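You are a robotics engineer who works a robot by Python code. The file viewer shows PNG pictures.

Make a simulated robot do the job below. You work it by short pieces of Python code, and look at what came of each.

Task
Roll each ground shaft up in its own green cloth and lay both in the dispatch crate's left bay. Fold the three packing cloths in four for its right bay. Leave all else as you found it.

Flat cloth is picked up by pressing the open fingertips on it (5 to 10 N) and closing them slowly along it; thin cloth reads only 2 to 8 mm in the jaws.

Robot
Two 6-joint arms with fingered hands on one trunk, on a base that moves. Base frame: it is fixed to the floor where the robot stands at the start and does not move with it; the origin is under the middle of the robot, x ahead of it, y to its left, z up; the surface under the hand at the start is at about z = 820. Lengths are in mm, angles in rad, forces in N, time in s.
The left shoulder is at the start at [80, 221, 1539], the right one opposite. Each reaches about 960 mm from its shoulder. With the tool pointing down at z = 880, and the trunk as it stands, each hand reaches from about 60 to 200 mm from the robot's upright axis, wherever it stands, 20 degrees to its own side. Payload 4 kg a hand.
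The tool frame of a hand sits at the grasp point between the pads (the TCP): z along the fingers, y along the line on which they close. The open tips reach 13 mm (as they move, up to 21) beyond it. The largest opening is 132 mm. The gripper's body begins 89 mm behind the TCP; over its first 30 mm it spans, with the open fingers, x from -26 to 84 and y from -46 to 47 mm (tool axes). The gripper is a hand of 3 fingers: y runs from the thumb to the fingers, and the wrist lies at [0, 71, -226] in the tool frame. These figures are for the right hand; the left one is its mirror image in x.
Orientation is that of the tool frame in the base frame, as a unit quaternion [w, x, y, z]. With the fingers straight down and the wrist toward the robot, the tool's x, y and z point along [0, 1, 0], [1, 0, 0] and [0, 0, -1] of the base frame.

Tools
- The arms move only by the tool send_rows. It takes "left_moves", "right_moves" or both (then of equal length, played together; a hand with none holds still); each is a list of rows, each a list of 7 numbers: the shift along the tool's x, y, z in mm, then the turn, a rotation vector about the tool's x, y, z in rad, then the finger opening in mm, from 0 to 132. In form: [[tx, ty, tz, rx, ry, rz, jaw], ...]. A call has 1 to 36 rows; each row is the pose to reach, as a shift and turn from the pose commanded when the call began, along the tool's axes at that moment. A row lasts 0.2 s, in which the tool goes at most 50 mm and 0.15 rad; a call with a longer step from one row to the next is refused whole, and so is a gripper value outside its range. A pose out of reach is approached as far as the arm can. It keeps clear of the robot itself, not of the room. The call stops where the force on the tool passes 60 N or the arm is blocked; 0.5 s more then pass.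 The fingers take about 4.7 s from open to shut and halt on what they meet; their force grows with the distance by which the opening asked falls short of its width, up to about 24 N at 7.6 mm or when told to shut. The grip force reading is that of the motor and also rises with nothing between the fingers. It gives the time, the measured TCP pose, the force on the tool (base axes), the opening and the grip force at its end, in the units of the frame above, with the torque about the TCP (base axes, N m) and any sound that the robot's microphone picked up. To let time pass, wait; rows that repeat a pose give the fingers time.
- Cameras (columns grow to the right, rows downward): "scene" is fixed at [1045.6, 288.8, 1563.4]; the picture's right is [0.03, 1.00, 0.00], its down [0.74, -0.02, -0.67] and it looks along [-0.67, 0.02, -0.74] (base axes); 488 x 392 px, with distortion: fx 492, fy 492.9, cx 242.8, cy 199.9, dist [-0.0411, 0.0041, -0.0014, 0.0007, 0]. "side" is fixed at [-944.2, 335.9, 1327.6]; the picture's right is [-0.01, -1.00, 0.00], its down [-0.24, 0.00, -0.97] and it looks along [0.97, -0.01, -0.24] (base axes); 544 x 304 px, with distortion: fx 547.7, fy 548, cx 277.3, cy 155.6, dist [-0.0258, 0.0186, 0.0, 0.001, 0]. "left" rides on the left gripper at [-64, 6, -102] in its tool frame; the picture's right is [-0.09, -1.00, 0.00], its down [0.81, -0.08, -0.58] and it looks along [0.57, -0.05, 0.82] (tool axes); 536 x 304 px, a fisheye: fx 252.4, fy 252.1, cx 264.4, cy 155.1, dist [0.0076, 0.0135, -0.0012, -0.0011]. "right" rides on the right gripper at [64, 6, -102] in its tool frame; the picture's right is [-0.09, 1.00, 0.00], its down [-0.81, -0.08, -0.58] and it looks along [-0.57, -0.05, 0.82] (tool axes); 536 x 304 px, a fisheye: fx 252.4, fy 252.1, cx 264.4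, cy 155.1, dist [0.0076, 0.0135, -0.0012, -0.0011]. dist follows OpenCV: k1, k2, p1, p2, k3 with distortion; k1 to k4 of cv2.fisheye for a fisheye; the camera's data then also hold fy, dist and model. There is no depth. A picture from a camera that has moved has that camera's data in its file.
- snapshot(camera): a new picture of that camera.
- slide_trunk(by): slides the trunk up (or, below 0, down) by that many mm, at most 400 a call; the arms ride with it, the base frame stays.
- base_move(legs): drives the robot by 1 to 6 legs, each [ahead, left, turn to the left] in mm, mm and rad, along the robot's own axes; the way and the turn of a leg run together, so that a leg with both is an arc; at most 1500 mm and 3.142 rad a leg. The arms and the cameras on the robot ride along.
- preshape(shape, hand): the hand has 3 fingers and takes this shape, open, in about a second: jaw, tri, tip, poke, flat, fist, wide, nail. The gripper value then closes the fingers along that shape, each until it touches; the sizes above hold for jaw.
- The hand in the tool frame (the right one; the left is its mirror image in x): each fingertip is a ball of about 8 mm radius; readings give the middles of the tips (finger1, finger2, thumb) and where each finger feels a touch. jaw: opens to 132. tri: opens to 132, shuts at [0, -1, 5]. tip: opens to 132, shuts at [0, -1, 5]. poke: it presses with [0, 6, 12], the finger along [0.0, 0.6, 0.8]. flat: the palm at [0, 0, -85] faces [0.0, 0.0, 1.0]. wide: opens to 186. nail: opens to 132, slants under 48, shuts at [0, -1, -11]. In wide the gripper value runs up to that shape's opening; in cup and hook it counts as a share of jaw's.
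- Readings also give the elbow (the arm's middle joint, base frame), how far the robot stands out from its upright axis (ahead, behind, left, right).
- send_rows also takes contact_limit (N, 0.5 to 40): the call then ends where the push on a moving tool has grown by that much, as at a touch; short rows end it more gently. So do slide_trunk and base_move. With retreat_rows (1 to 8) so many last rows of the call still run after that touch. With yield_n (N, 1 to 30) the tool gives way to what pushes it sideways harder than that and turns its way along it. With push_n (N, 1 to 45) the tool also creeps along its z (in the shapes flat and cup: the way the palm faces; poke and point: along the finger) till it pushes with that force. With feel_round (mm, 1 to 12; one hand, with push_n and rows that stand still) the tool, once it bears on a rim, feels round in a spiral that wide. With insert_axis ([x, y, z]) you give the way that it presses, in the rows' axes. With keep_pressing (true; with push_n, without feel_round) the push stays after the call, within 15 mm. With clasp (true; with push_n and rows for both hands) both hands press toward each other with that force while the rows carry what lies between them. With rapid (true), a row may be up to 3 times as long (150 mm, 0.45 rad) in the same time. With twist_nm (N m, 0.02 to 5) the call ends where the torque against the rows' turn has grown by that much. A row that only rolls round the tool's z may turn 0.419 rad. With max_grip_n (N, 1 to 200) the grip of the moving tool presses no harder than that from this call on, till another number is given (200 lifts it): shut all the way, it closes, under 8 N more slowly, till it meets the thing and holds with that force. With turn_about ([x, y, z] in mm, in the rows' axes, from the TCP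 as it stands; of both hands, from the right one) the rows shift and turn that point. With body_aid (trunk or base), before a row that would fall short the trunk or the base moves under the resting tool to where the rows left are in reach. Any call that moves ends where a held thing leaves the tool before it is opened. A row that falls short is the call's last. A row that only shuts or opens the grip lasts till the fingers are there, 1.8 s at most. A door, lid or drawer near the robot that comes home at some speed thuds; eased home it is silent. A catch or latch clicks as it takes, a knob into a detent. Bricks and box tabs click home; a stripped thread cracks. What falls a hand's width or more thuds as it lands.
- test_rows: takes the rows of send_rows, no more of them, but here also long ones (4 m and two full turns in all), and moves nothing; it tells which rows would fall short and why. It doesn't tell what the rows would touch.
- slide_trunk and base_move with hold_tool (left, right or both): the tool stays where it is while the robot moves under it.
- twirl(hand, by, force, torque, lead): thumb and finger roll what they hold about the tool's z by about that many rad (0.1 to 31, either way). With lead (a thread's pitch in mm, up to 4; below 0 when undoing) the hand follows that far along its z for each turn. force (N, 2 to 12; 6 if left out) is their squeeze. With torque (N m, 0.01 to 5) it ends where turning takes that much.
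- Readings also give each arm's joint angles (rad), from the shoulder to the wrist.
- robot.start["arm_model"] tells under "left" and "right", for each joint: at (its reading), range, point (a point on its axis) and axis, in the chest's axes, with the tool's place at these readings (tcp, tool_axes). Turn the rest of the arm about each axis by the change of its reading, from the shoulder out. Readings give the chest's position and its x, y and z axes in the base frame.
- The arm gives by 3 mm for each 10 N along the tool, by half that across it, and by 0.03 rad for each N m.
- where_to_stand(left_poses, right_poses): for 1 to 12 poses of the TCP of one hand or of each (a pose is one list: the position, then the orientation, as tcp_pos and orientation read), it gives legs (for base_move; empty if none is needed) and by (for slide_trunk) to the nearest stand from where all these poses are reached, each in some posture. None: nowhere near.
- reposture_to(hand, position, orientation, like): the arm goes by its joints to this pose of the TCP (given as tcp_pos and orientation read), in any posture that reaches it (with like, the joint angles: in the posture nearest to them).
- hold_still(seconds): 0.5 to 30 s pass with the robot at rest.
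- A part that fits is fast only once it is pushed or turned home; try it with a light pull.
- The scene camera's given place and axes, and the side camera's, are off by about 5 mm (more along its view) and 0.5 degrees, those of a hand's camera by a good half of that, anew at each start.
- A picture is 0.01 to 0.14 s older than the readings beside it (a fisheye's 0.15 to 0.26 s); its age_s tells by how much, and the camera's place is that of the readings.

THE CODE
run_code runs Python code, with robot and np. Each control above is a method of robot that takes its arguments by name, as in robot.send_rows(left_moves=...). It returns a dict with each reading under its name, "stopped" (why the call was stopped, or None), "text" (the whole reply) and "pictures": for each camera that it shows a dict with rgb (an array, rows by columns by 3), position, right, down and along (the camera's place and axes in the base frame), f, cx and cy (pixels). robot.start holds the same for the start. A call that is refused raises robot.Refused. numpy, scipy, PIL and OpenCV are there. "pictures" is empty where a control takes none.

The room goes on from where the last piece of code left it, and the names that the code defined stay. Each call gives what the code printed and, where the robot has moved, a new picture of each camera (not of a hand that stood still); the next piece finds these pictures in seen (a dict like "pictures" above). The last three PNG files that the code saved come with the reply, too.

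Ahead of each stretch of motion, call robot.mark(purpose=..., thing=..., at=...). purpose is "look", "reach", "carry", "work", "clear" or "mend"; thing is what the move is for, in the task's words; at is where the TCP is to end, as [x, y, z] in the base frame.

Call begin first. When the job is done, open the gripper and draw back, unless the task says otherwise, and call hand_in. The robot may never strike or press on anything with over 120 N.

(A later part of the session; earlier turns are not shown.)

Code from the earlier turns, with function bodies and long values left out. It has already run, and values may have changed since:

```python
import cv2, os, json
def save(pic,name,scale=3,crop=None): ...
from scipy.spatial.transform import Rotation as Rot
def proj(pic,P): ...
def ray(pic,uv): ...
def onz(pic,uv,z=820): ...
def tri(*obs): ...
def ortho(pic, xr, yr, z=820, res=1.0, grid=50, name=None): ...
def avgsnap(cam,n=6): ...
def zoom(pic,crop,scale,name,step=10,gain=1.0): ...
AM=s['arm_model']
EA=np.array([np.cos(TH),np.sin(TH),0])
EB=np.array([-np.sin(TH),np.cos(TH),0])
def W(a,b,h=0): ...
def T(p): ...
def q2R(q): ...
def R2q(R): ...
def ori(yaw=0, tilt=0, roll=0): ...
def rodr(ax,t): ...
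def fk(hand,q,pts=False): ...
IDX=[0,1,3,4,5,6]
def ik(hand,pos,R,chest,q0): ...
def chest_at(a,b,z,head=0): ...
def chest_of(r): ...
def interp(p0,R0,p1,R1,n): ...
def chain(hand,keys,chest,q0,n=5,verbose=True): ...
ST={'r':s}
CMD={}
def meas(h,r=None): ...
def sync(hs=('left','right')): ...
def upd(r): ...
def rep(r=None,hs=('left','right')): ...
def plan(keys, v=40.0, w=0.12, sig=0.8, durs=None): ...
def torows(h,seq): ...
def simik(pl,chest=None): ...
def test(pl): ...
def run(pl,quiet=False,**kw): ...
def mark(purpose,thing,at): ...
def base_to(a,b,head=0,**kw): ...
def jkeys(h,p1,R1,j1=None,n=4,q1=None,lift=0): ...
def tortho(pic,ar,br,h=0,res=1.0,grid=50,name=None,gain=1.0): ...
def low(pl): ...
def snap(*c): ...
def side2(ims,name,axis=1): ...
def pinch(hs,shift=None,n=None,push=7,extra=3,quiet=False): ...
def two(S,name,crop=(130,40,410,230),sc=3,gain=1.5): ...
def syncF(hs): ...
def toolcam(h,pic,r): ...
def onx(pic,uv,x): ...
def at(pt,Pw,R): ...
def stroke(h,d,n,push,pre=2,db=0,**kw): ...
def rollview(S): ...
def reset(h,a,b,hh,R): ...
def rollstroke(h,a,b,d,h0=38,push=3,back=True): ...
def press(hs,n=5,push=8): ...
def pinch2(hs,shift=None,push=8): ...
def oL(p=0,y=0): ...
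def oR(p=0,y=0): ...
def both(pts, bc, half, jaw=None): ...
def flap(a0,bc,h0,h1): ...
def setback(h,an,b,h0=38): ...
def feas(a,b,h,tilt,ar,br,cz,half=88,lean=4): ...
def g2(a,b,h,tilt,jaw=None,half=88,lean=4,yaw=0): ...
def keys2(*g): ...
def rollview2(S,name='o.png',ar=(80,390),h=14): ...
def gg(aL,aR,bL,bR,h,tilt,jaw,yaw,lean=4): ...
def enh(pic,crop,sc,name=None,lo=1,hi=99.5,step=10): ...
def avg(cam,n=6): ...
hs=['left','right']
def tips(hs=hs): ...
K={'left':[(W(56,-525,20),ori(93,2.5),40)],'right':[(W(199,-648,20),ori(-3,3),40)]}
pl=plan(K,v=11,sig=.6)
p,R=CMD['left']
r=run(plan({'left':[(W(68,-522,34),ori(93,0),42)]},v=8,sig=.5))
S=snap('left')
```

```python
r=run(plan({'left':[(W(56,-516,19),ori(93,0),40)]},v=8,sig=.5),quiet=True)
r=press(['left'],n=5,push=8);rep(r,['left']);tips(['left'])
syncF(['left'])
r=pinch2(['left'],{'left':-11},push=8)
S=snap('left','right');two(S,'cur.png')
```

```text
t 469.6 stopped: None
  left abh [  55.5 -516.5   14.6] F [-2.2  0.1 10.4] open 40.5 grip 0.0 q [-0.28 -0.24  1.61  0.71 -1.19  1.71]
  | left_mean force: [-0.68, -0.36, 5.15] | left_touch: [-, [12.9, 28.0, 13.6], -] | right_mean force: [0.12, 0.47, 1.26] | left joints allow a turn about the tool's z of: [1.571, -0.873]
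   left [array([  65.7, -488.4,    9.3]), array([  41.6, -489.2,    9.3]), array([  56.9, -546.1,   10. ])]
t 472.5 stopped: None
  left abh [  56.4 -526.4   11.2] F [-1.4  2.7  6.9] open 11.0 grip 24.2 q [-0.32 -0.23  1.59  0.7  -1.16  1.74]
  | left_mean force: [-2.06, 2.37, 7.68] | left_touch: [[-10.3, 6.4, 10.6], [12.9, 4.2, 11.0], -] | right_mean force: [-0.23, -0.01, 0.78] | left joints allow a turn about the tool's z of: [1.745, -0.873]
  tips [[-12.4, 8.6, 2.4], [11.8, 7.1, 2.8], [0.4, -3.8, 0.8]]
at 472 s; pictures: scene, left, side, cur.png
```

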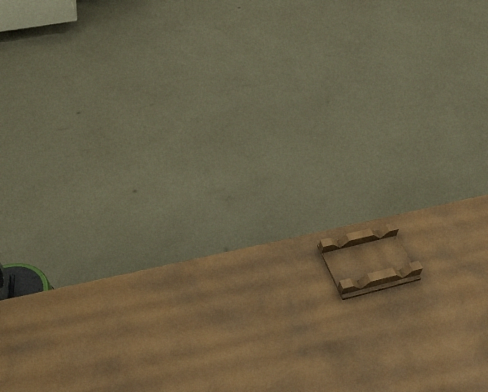

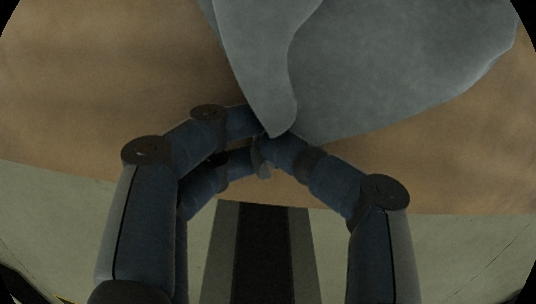

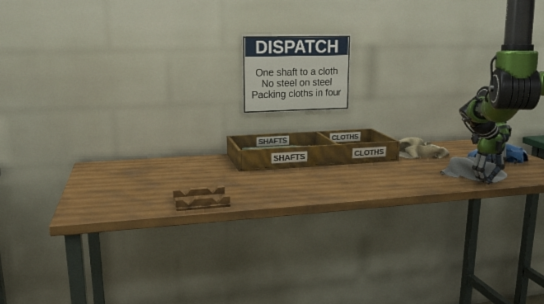

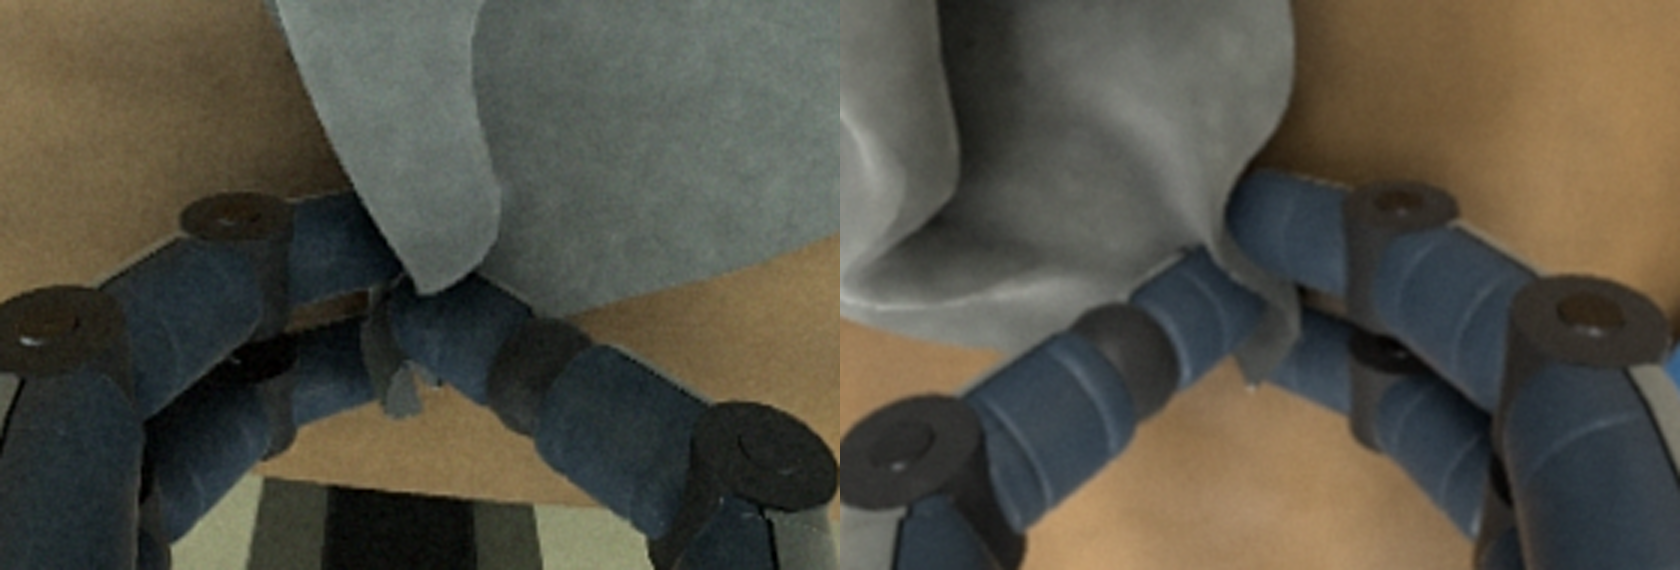

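```python
ch=chest_of(ST['r']);qn={h:np.array(ST['r'][h+'_joint angles']) for h in hs}
def fz(a,h,pt,bc,half,ch=None,yw=0):
    ch=ch or chest_of(ST['r']);o=[]
    for hd,sg,Ro in(('left',1,oL(pt,yw)),('right',-1,oR(pt,-yw))):
        q0=np.zeros(7);q0[IDX]=[-.13,-.4,2.1,.72,-1.1,1.3]
        q,e,m=ik(hd,W(a,bc+sg*half,h),Ro,ch,q0);o.append(m if e<1 else -e)
    return round(min(o),2)
print(np.array(AM['left']['range'])[IDX].round(2))
for a in(20,60,120,200,280):
    print(a,[(h,[fz(a,h,pt,-570,115) for pt in(0,20,35,50,65)]) for h in(160,250,340)])
print(ST['r']['text'])
```

```text
[[-1.87  1.87]
 [-1.15  2.16]
 [ 0.03  2.57]
 [-2.86  2.86]
 [-2.01  2.01]
 [-3.    3.  ]]
20 [(160, [0.35, 0.33, 0.35, 0.32, -6.29]), (250, [0.13, 0.08, 0.08, 0.16, 0.2]), (340, [-17.68, -39.31, -51.42, -27.42, 0.03])]
60 [(160, [0.32, 0.39, 0.4, 0.42, 0.4]), (250, [0.11, 0.15, 0.13, 0.19, 0.3]), (340, [-20.27, -14.4, -32.0, -18.12, 0.05])]
120 [(160, [0.3, 0.5, 0.48, 0.54, 0.54]), (250, [0.09, 0.27, 0.23, 0.27, 0.38]), (340, [-20.57, 0.09, 0.02, 0.03, 0.11])]
200 [(160, [0.3, 0.59, 0.64, 0.67, 0.74]), (250, [0.11, 0.38, 0.4, 0.41, 0.49]), (340, [-14.22, 0.17, 0.21, 0.19, 0.24])]
280 [(160, [0.35, 0.6, 0.84, 0.85, 0.94]), (250, [0.17, 0.4, 0.61, 0.59, 0.65]), (340, [0.0, 0.21, 0.44, 0.39, 0.41])]
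time: 472.5
left_tcp_pos: [719.7, -369.7, 831.2]
left_orientation: [0.001, -0.143, 0.99, 0.0]
left_contact_force: [-2.0, 2.3, 6.9]
left_mean force: [-2.06, 2.37, 7.68]
left_moment: [0.04, -0.11, 0.02]
left_opening: 11.0
left_gripper_force: 24.2
left_shape: jaw
left_fingertips: [[-12.4, 8.6, 2.4], [11.8, 7.1, 2.8], [0.4, -3.8, 0.8]]
left_touch: [[-10.3, 6.4, 10.6], [12.9, 4.2, 11.0], -]
left_joint angles: [-0.323, -0.227, 0.0, 1.59, 0.703, -1.157, 1.738]
left_elbow: [373.0, -268.0, 1165.0]
right_tcp_pos: [884.2, -455.6, 834.7]
right_orientation: [0.015, 0.641, 0.767, 0.018]
right_contact_force: [-0.3, -0.1, 1.0]
right_mean force: [-0.23, -0.01, 0.78]
right_moment: [-0.02, 0.0, -0.01]
right_opening: 0.0
right_gripper_force: 24.0
right_shape: jaw
right_fingertips: [[12.8, 4.2, 4.5], [-11.4, 4.7, 5.0], [0.2, -7.4, 3.0]]
right_joint angles: [-0.328, 0.426, 0.0, 0.806, 0.227, -1.845, 0.358]
right_elbow: [677.0, -606.0, 1213.0]
left joints allow a turn about the tool's z of: [1.745, -0.873]
trunk travel left (down, up): [-791.0, 49.0]
robot x, y, heading: [388.6, -508.6, 0.215]
stands out: [620.0, 290.0, 310.0, 310.0]
chest position: [390.9, -504.5, 1538.8]
chest axes: [[0.9768, 0.2141, -0.0011], [-0.2141, 0.9768, -0.0006], [0.001, 0.0008, 1.0]]
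at 472 s; pictures: none, as the robot has not moved
```

```python
syncF(hs)
def mixo(yaw,pitch):
    # tool yawed by yaw, then the fingers swung forward (+a) by pitch
    return Rot.from_rotvec(-np.radians(pitch)*EB).as_matrix()@ori(yaw,0)
print(np.abs(mixo(90,30)-oL(30)).max(),np.abs(mixo(-90,30)-oR(30)).max(),np.abs(mixo(0,20)-ori(0,20)).max())
bc=-510
K={'left':[(W(62,-520,60),mixo(88,5),0),(W(95,-475,180),mixo(82,25),0),(W(145,bc+108,335),oL(45),0)],
   'right':[(W(192,-650,60),mixo(-14,14),0),(W(170,-655,180),mixo(-52,30),0),(W(145,bc-108,335),oR(45),0)]}
pl=plan(K,v=[14,26,30],w=.12);simik(pl);r=test(pl)
print([round(np.linalg.norm(a[0]-b[0])) for a,b in zip(pl['left'],pl['right'])])
```

```text
1.6653345369377348e-16 1.6653345369377348e-16 1.1102230246251565e-16
 ik left rows 19 worst 0.0 at 10 margin 0.08 dq 0.07 [ 0.17 -0.41  2.49  0.81 -1.46  1.29]
 ik right rows 19 worst 0.0 at 9 margin 0.14 dq 0.14 [-0.52 -0.3   2.41  0.33 -1.17  1.81]
every row is in reach
left fingertips at the last pose, as now bent (base frame): [[784.0, -218.0, 1162.0], [768.0, -223.0, 1145.0], [777.0, -233.0, 1155.0]]
right fingertips at the last pose, as now bent (base frame): [[839.0, -440.0, 1160.0], [823.0, -445.0, 1143.0], [827.0, -432.0, 1153.0]]
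[185, 185, 184, 184, 184, 184, 184, 185, 187, 190, 193, 195, 197, 200, 203, 207, 212, 215, 216]
at 472 s; pictures: scene, side
```

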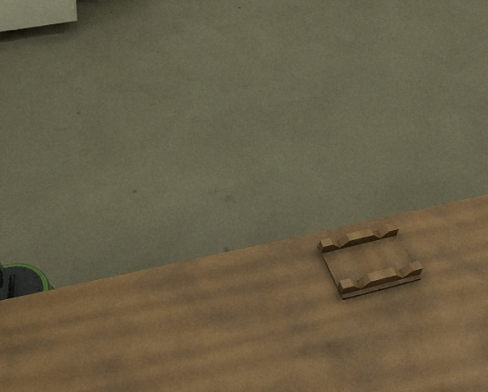

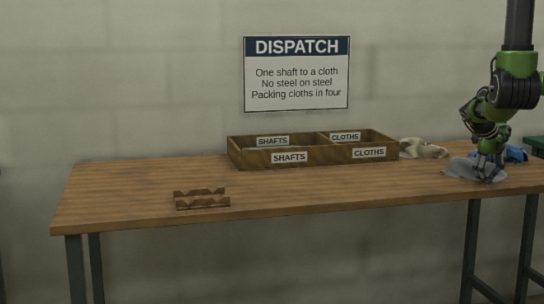

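```python
mark('work','grey packing cloth: lift by two corners to spread it',W(145,bc+108,335))
r=run(pl)
S=snap('left','right','side');two(S,'cur.png',crop=(0,0,536,304),sc=1.6)
enh(S['side'],(380,30,544,200),5,'z.png');print([r[h+'_fingertips'] for h in hs])
```

```text
t 476.8 stopped: None
  left abh [ 144.5 -401.9  334.5] F [-0.1 -1.6  0.5] open 10.8 grip 23.2 q [ 0.18 -0.42  2.5   0.81 -1.46  1.3 ]
  right abh [ 144.4 -618.9  335.1] F [-3.2  2.5 -3.7] open 0.0 grip 23.9 q [-0.53 -0.31  2.42  0.32 -1.17  1.81]
  | left joints allow a turn about the tool's z of: [0.873, -1.047] | right joints allow a turn about the tool's z of: [0.698, -1.047]
[[[-12.4, 8.6, 2.4], [11.8, 7.1, 2.8], [0.4, -3.8, 0.8]], [[12.8, 4.2, 4.5], [-12.1, 3.5, 4.7], [0.1, -5.5, 2.4]]]
at 477 s; pictures: scene, right, left, side, cur.png, z.png
```

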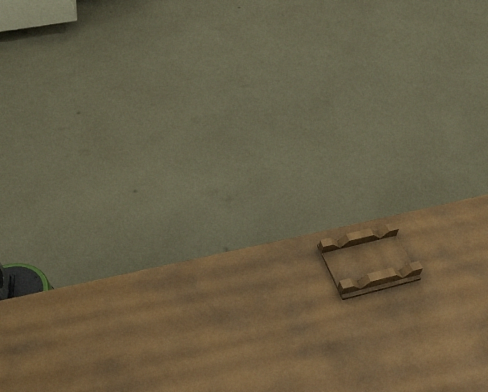

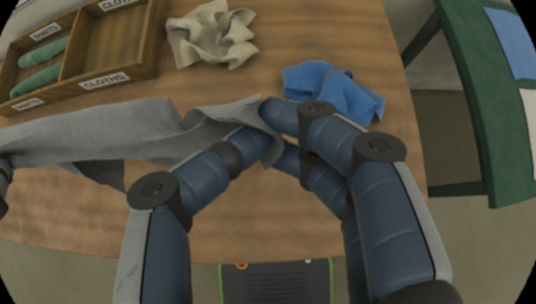

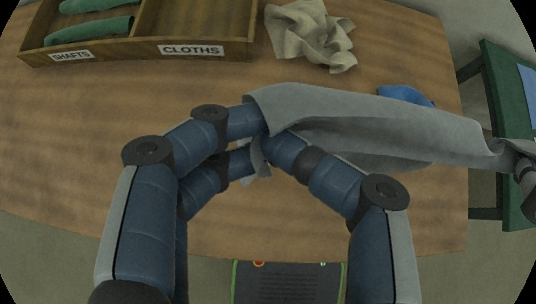

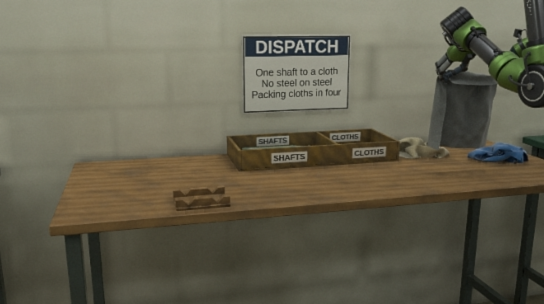

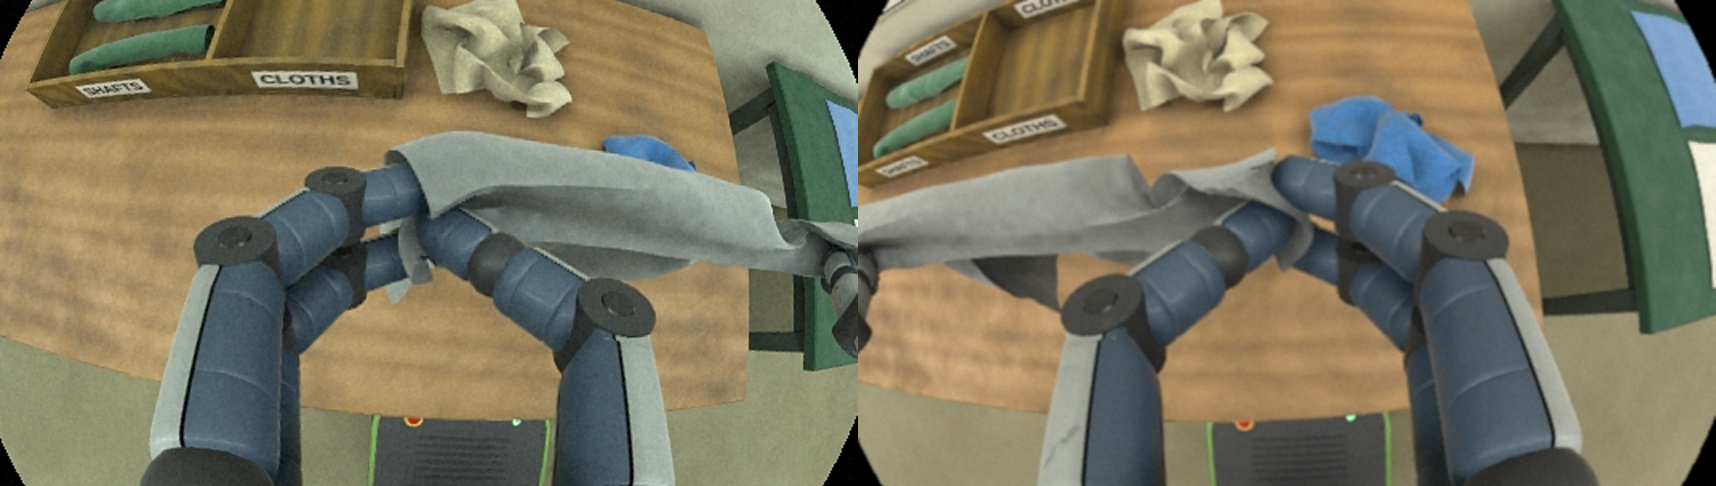

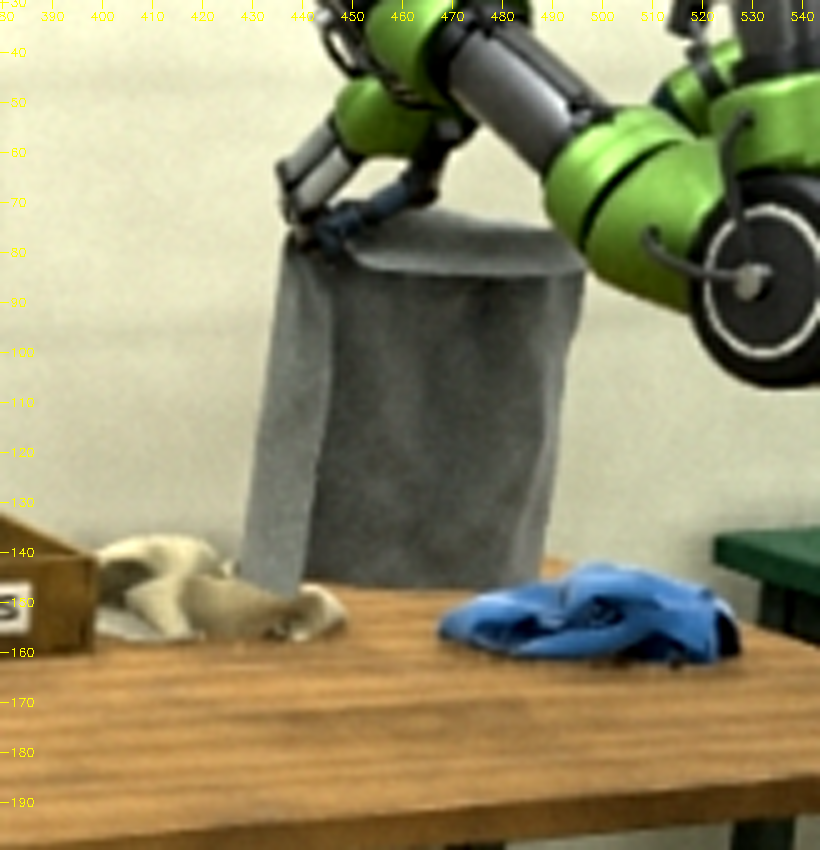

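```python
SH={k:avg(k) for k in('left','right','side')}
side2([enh(SH['right'],(20,110,180,220),5),enh(SH['left'],(210,90,370,200),5)],'z.png')
enh(SH['side'],(415,60,510,165),9,'z2.png')
def ona(pic,uv,a):
    r=ray(pic,uv);o=pic['position'];t=(a-T(o)[0])/(r@EA);return T(o+r*t).round(1)
for u in((427,143),(439,149),(441,146),(487,147),(496,82),(465,71),(436,78)): print(u,ona(SH['side'],u,150))
for nm,ob in(('BL',[(SH['side'],(439,149)),(SH['right'],(124,192)),(SH['left'],(246,184))]),):
    p,e=tri(*ob);print(nm,T(p).round(1),e)
```

```text
(427, 143) [ 150.  -343.9  130.9]
(439, 149) [ 150.  -388.7  108.5]
(441, 146) [ 150.  -395.2  118.2]
(487, 147) [ 150.  -567.4  105.3]
(496, 82) [ 150.  -578.8  320.7]
(465, 71) [ 150.  -461.6  358.4]
(436, 78) [ 150.  -360.5  338.6]
BL [ 136.7 -386.2  112.3] [4.8, 1.9, 6.1]
at 479 s; pictures: z.png, z2.png
```

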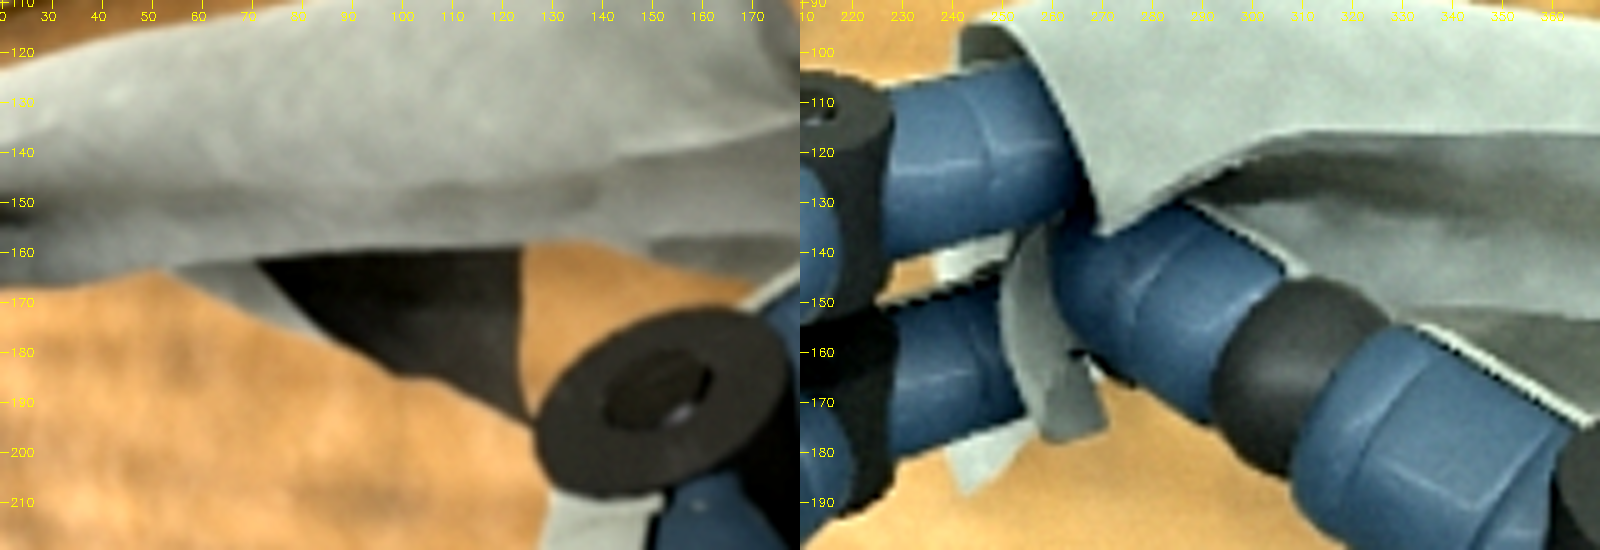

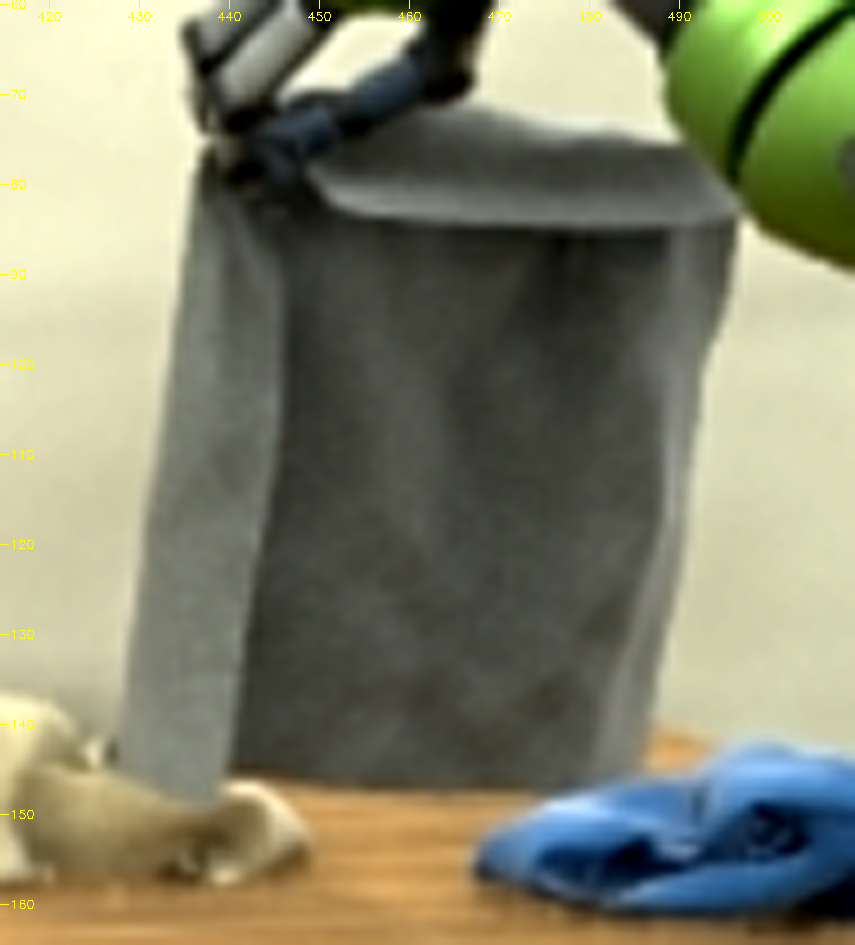

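```python
print([fz(90,262,pt,bc,110) for pt in(-10,0,5,10,15)])
pl=plan(both([(90,264,8)],bc,109.5),v=14,w=.09,sig=.9);simik(pl);r=test(pl)
if 'short' not in r['text']:
    mark('work','grey packing cloth: lay it down and fold it in half',W(90,bc+110,264))
    r=run(pl)
    S=snap('left','right','side');two(S,'cur.png',crop=(0,0,536,304),sc=1.6)
    enh(S['side'],(420,60,544,200),6,'z.png');print([r[h+'_fingertips'] for h in hs])
```

```text
[-29.37, -7.29, 0.02, 0.09, 0.17]
 ik left rows 10 worst 0.0 at 1 margin 0.06 dq 0.07 [ 0.14 -0.2   2.31  0.78 -1.95  1.76]
 ik right rows 10 worst 0.0 at 8 margin 0.16 dq 0.08 [-0.4  -0.12  2.23  0.59 -1.67  2.11]
every row is in reach
left fingertips at the last pose, as now bent (base frame): [[732.0, -229.0, 1083.0], [709.0, -236.0, 1080.0], [723.0, -245.0, 1084.0]]
right fingertips at the last pose, as now bent (base frame): [[786.0, -455.0, 1081.0], [763.0, -460.0, 1078.0], [772.0, -448.0, 1082.0]]
t 482.1 stopped: None
  left abh [  89.1 -400.2  263.4] F [-1.  -1.2 -0.8] open 10.8 grip 23.9 q [ 0.14 -0.22  2.33  0.77 -1.94  1.75]
  right abh [  88.8 -620.2  264.2] F [-0.6  0.9 -1. ] open 0.0 grip 23.8 q [-0.4  -0.14  2.26  0.59 -1.67  2.1 ]
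  | left joints allow a turn about the tool's z of: [0.0, -1.222] | right joints allow a turn about the tool's z of: [0.873, -0.524]
[[[-12.4, 8.6, 2.4], [11.8, 7.1, 2.8], [0.4, -3.8, 0.8]], [[12.8, 4.2, 4.5], [-12.1, 3.5, 4.7], [0.1, -5.5, 2.4]]]
at 482 s; pictures: scene, right, left, side, cur.png, z.png
```

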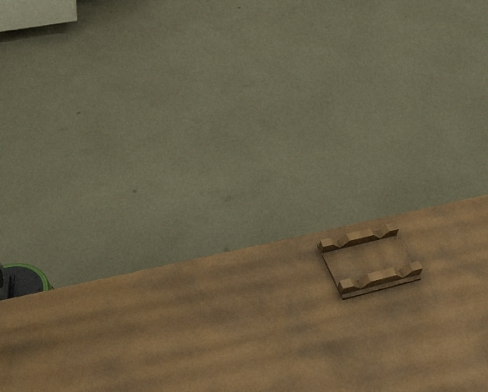

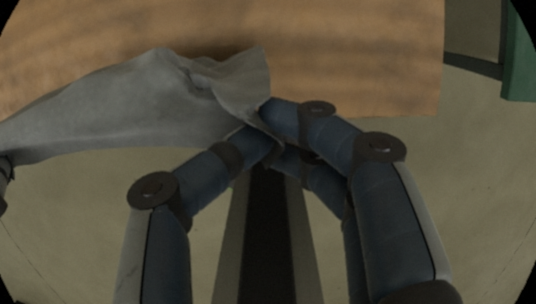

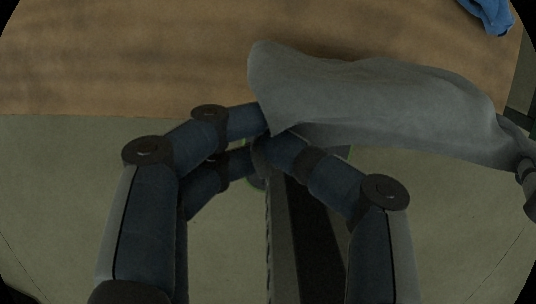

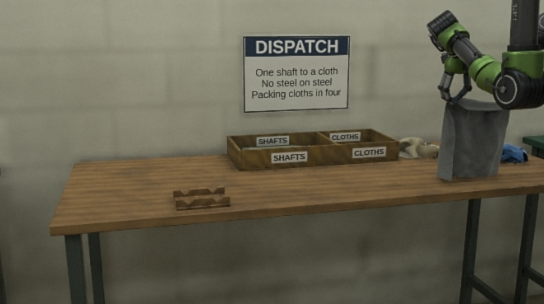

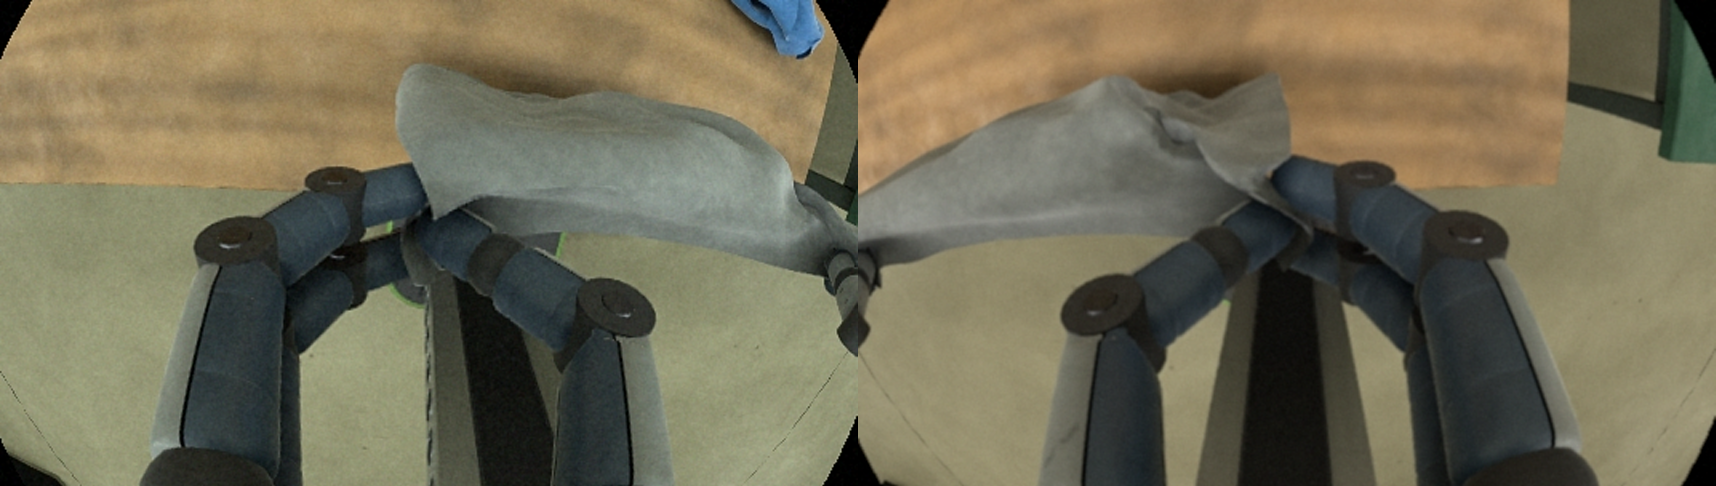

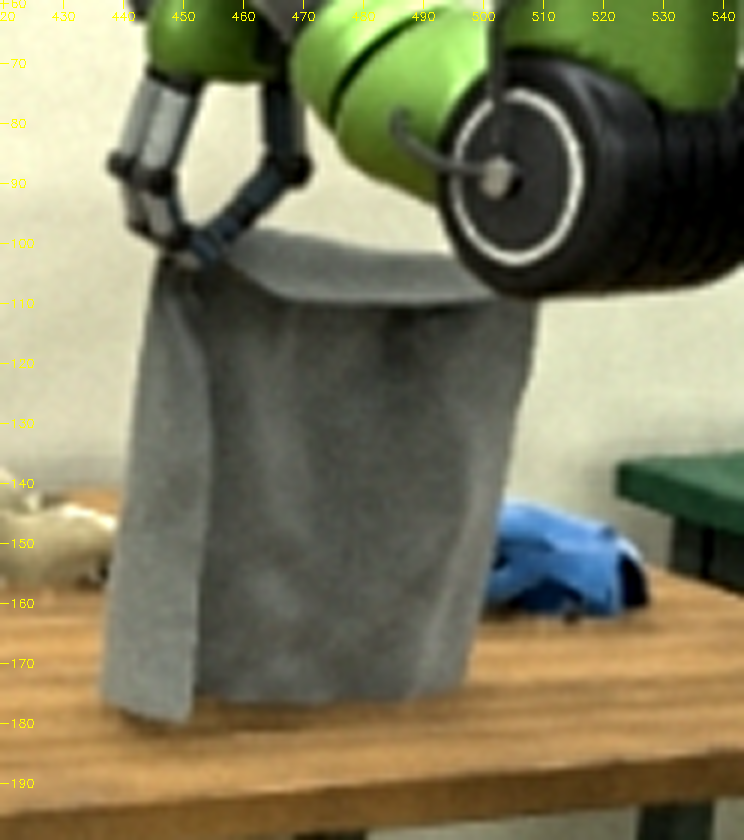

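```python
def ikm(hd,p,R,ch=None):
    q,e,m=ik(hd,p,R,ch or chest_of(ST['r']),ST['r'][hd+'_joint angles']);return round(m if e<1 else -e,2)
for yw in(60,45,30): print(yw,[ikm('left',W(95,-402,262),mixo(yw,pt)) for pt in(15,25,35,45)])
```

```text
60 [-24.89, 0.0, 0.16, 0.15]
45 [-46.77, -19.2, 0.07, 0.14]
30 [-64.54, -35.05, -5.37, 0.13]
at 482 s; pictures: none, as the robot has not moved
```

```python
K={'left':[(W(92,-401,263),mixo(75,22),0),(W(95,-402,261),mixo(42,37),0)],'right':[(W(92,-619.5,263),oR(12),0),(W(95,-619.5,261),oR(16),0)]}
pl=plan(K,v=14,w=.1,sig=.9);simik(pl);r=test(pl)
if 'short' not in r['text']:
    r=run(pl)
    S=snap('left','right','side');two(S,'cur.png',crop=(0,0,536,304),sc=1.6)
    enh(S['side'],(420,60,544,200),6,'z.png');print([r[h+'_fingertips'] for h in hs])
```

```text
ik left rows 13 worst 0.0 at 8 margin 0.06 dq 0.11 [ 0.06 -0.39  2.41  0.48 -1.91  0.73]
 ik right rows 13 worst 0.0 at 3 margin 0.29 dq 0.02 [-0.44 -0.2   2.28  0.53 -1.53  2.02]
every row is in reach
left fingertips at the last pose, as now bent (base frame): [[740.0, -241.0, 1087.0], [723.0, -227.0, 1077.0], [725.0, -244.0, 1078.0]]
right fingertips at the last pose, as now bent (base frame): [[791.0, -453.0, 1080.0], [769.0, -459.0, 1073.0], [777.0, -446.0, 1079.0]]
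t 485.4 stopped: None
  left abh [  93.4 -402.   260.7] F [-0.6 -1.2 -0.8] open 10.8 grip 23.9 q [ 0.05 -0.41  2.42  0.48 -1.91  0.73]
  right abh [  93.2 -620.6  261.2] F [-1.3  0.7 -1.5] open 0.0 grip 24.4 q [-0.44 -0.21  2.29  0.52 -1.54  2.02]
  | left joints allow a turn about the tool's z of: [0.175, -1.92] | right joints allow a turn about the tool's z of: [0.873, -0.698]
[[[-12.4, 8.6, 2.4], [11.8, 7.1, 2.8], [-0.1, -5.1, -1.3]], [[12.8, 4.2, 4.5], [-12.1, 3.5, 4.7], [0.1, -5.5, 2.4]]]
at 486 s; pictures: scene, right, left, side, cur.png, z.png
```

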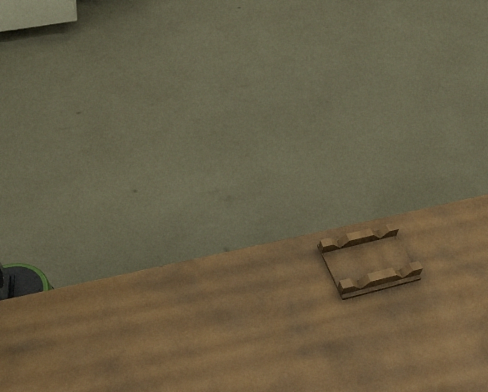

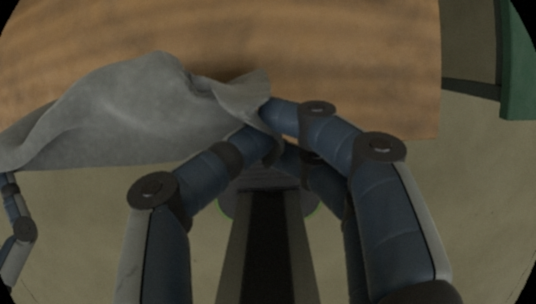

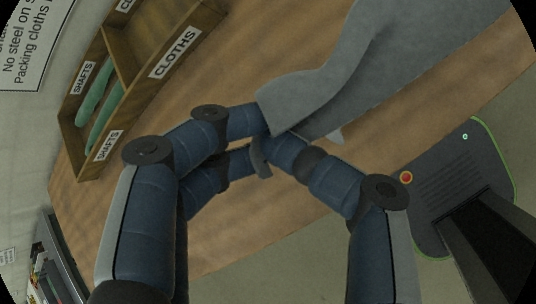

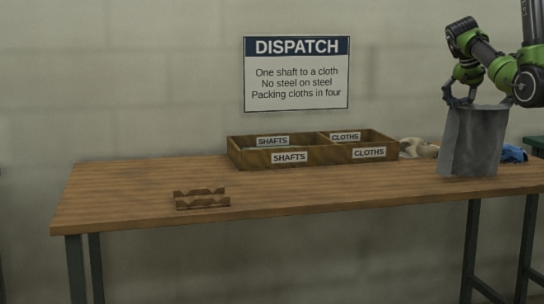

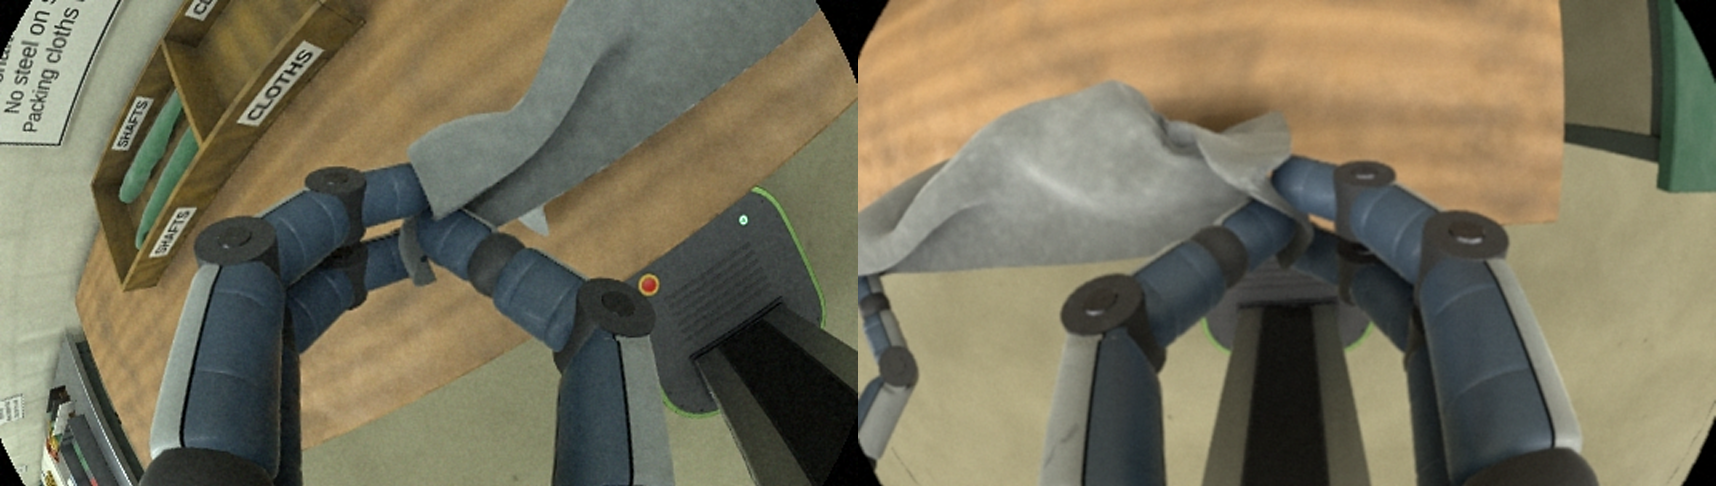

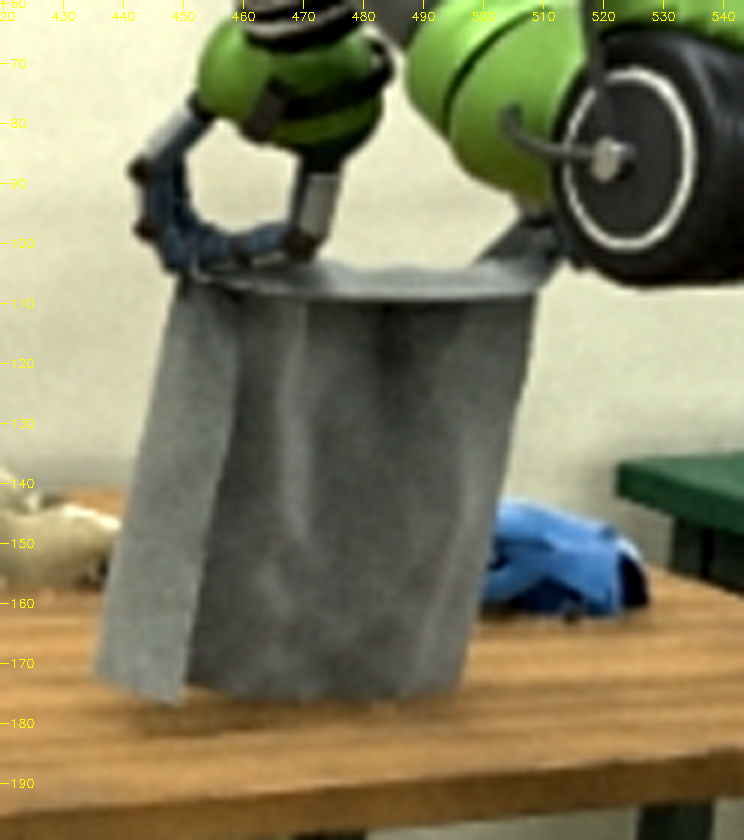

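```python
p,e=tri((S['side'],(449,177)),(S['left'],(341,144)));print(T(p).round(1),e)
def both2(pts,half=109):
    # pts: (a,bc,h,pitchL,yawL,pitchR[,half])
    return {'left':[(W(p[0],p[1]+(p[6] if len(p)>6 else half),p[2]),mixo(p[4],p[3]),0) for p in pts],
            'right':[(W(p[0],p[1]-(p[6] if len(p)>6 else half),p[2]),oR(p[5]),0) for p in pts]}
pl=plan(both2([(100,-462,256,33,55,16),(104,-470,228,24,66,14),(124,-503,212,16,78,12),(165,-514,186,10,88,10)]),v=[14,10,10,12],w=.1,sig=.8)
simik(pl);r=test(pl)
```

```text
[  79.6 -395.6   31.8] [5.9, 5.9]
 ik left rows 18 worst 0.0 at 3 margin 0.02 dq 0.08 [ 0.1  -0.08  1.95  0.72 -1.74  1.57]
 ik right rows 18 worst 0.0 at 5 margin 0.29 dq 0.04 [-0.33 -0.02  1.89  0.61 -1.49  1.88]
every row is in reach
left fingertips at the last pose, as now bent (base frame): [[807.0, -217.0, 1006.0], [784.0, -222.0, 1002.0], [797.0, -232.0, 1007.0]]
right fingertips at the last pose, as now bent (base frame): [[860.0, -441.0, 1003.0], [837.0, -446.0, 999.0], [846.0, -434.0, 1004.0]]
at 486 s; pictures: scene, side
```

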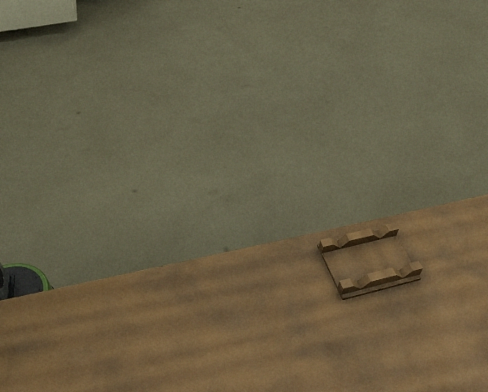

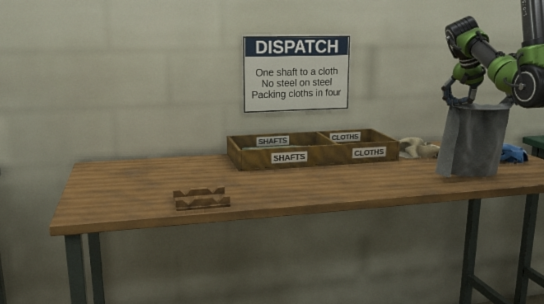

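```python
r=run(pl)
S=snap('left','right','side');two(S,'cur.png',crop=(0,0,536,304),sc=1.6)
enh(avg('side'),(420,80,544,200),7,'z.png');print([r[h+'_fingertips'] for h in hs])
```

```text
t 489.7 stopped: None
  left abh [ 163.6 -405.3  185.8] F [-0.5 -0.7 -0.6] open 10.5 grip 24.2 q [ 0.1  -0.1   1.98  0.72 -1.74  1.56]
  right abh [ 163.6 -623.9  186.3] F [-1.4  0.6 -1.2] open 0.0 grip 24.2 q [-0.33 -0.04  1.92  0.61 -1.49  1.88]
  | left joints allow a turn about the tool's z of: [0.349, -1.396] | right joints allow a turn about the tool's z of: [0.873, -0.698]
[[[-12.0, 7.4, 1.9], [11.8, 7.1, 2.8], [-0.1, -5.1, -1.3]], [[12.8, 4.2, 4.5], [-12.1, 3.5, 4.7], [0.1, -5.5, 2.4]]]
at 490 s; pictures: scene, right, left, side, cur.png, z.png
```

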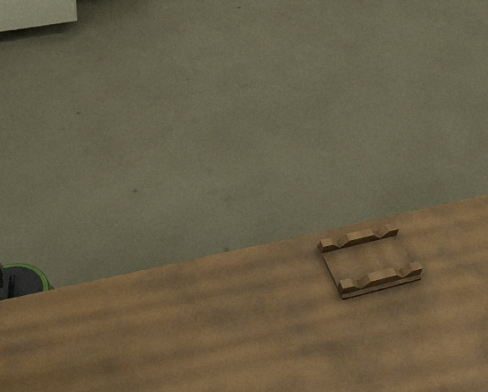

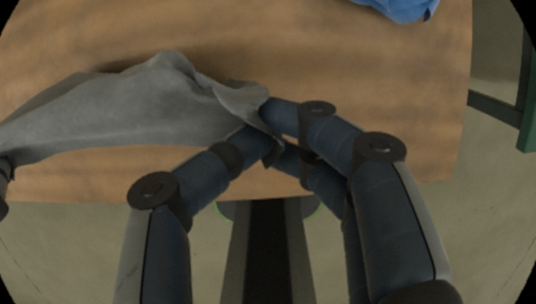

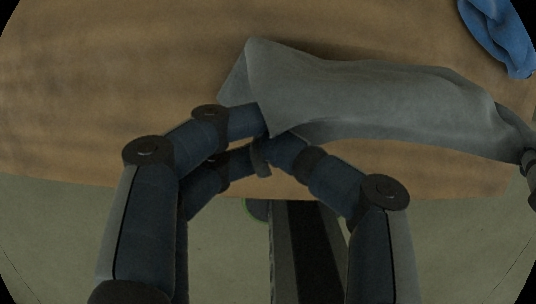

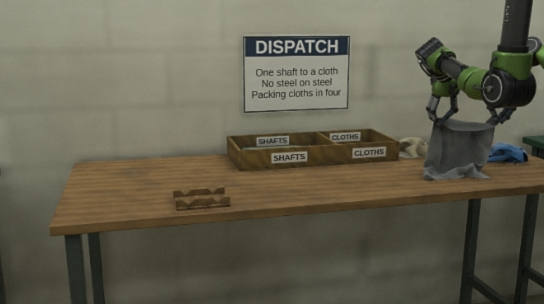

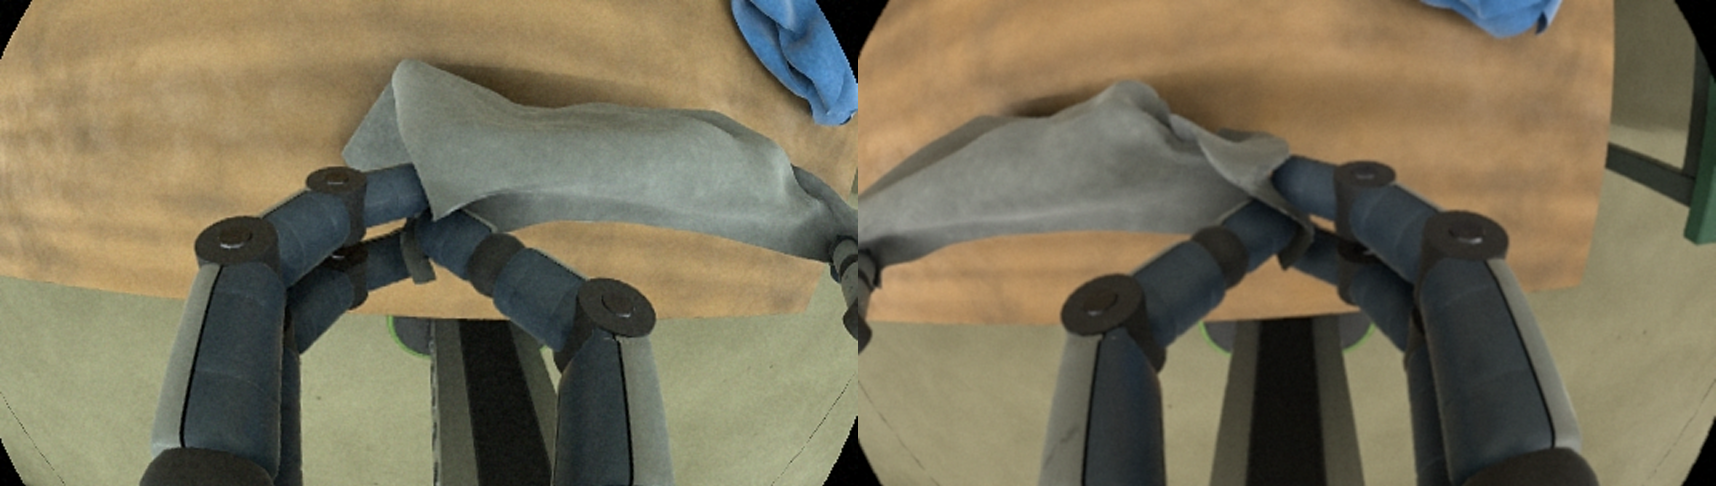

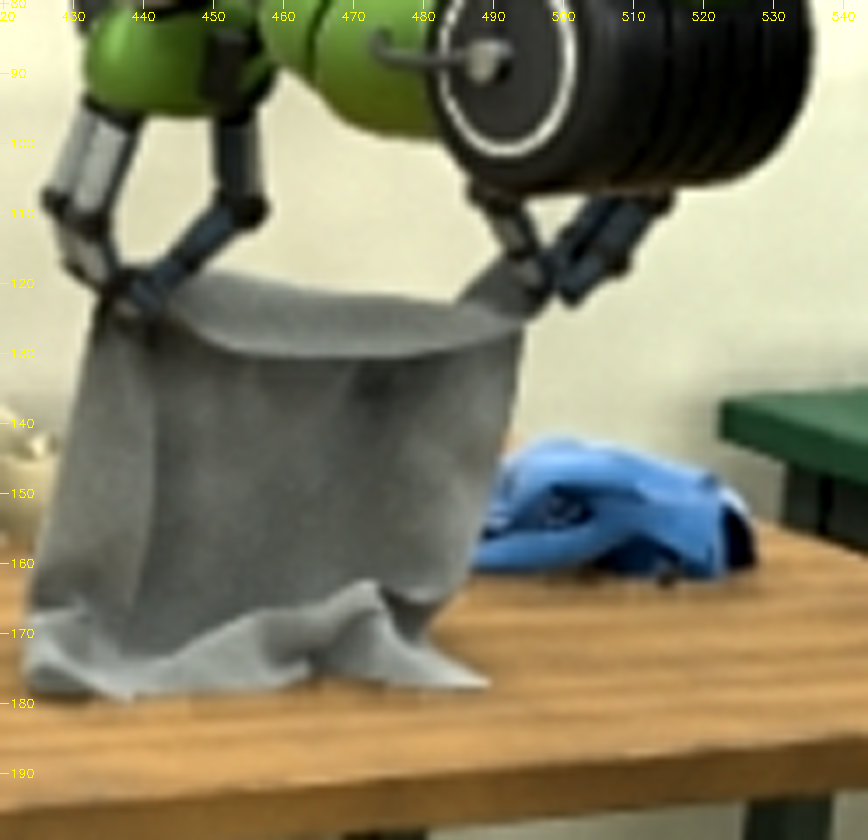

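```python
pl=plan(both2([(225,-514,182,12,90,12),(285,-512,160,18,90,18)]),v=[14,14],w=.1,sig=.8)
simik(pl);r=run(pl)
S=snap('left','right','side');two(S,'cur.png',crop=(0,0,536,304),sc=1.6)
enh(avg('side'),(400,80,544,200),7,'z.png');print([r[h+'_fingertips'] for h in hs])
```

```text
ik left rows 12 worst 0.0 at 1 margin 0.26 dq 0.04 [ 0.09  0.13  1.61  0.72 -1.51  1.43]
 ik right rows 12 worst 0.0 at 6 margin 0.52 dq 0.04 [-0.27  0.19  1.53  0.62 -1.3   1.67]
t 493.3 stopped: None
  left abh [ 283.3 -403.2  159.8] F [-0.7 -1.4 -0.1] open 10.5 grip 24.5 q [ 0.09  0.12  1.64  0.72 -1.52  1.43]
  right abh [ 283.2 -622.2  160.3] F [-1.9  1.3 -1.8] open 0.0 grip 24.0 q [-0.27  0.18  1.57  0.62 -1.31  1.67]
  | left joints allow a turn about the tool's z of: [0.873, -1.396] | right joints allow a turn about the tool's z of: [1.047, -1.396]
[[[-12.0, 7.4, 1.9], [11.8, 7.1, 2.8], [-0.1, -5.1, -1.3]], [[12.8, 4.2, 4.5], [-12.1, 3.5, 4.7], [0.1, -5.5, 2.4]]]
at 493 s; pictures: scene, right, left, side, cur.png, z.png
```

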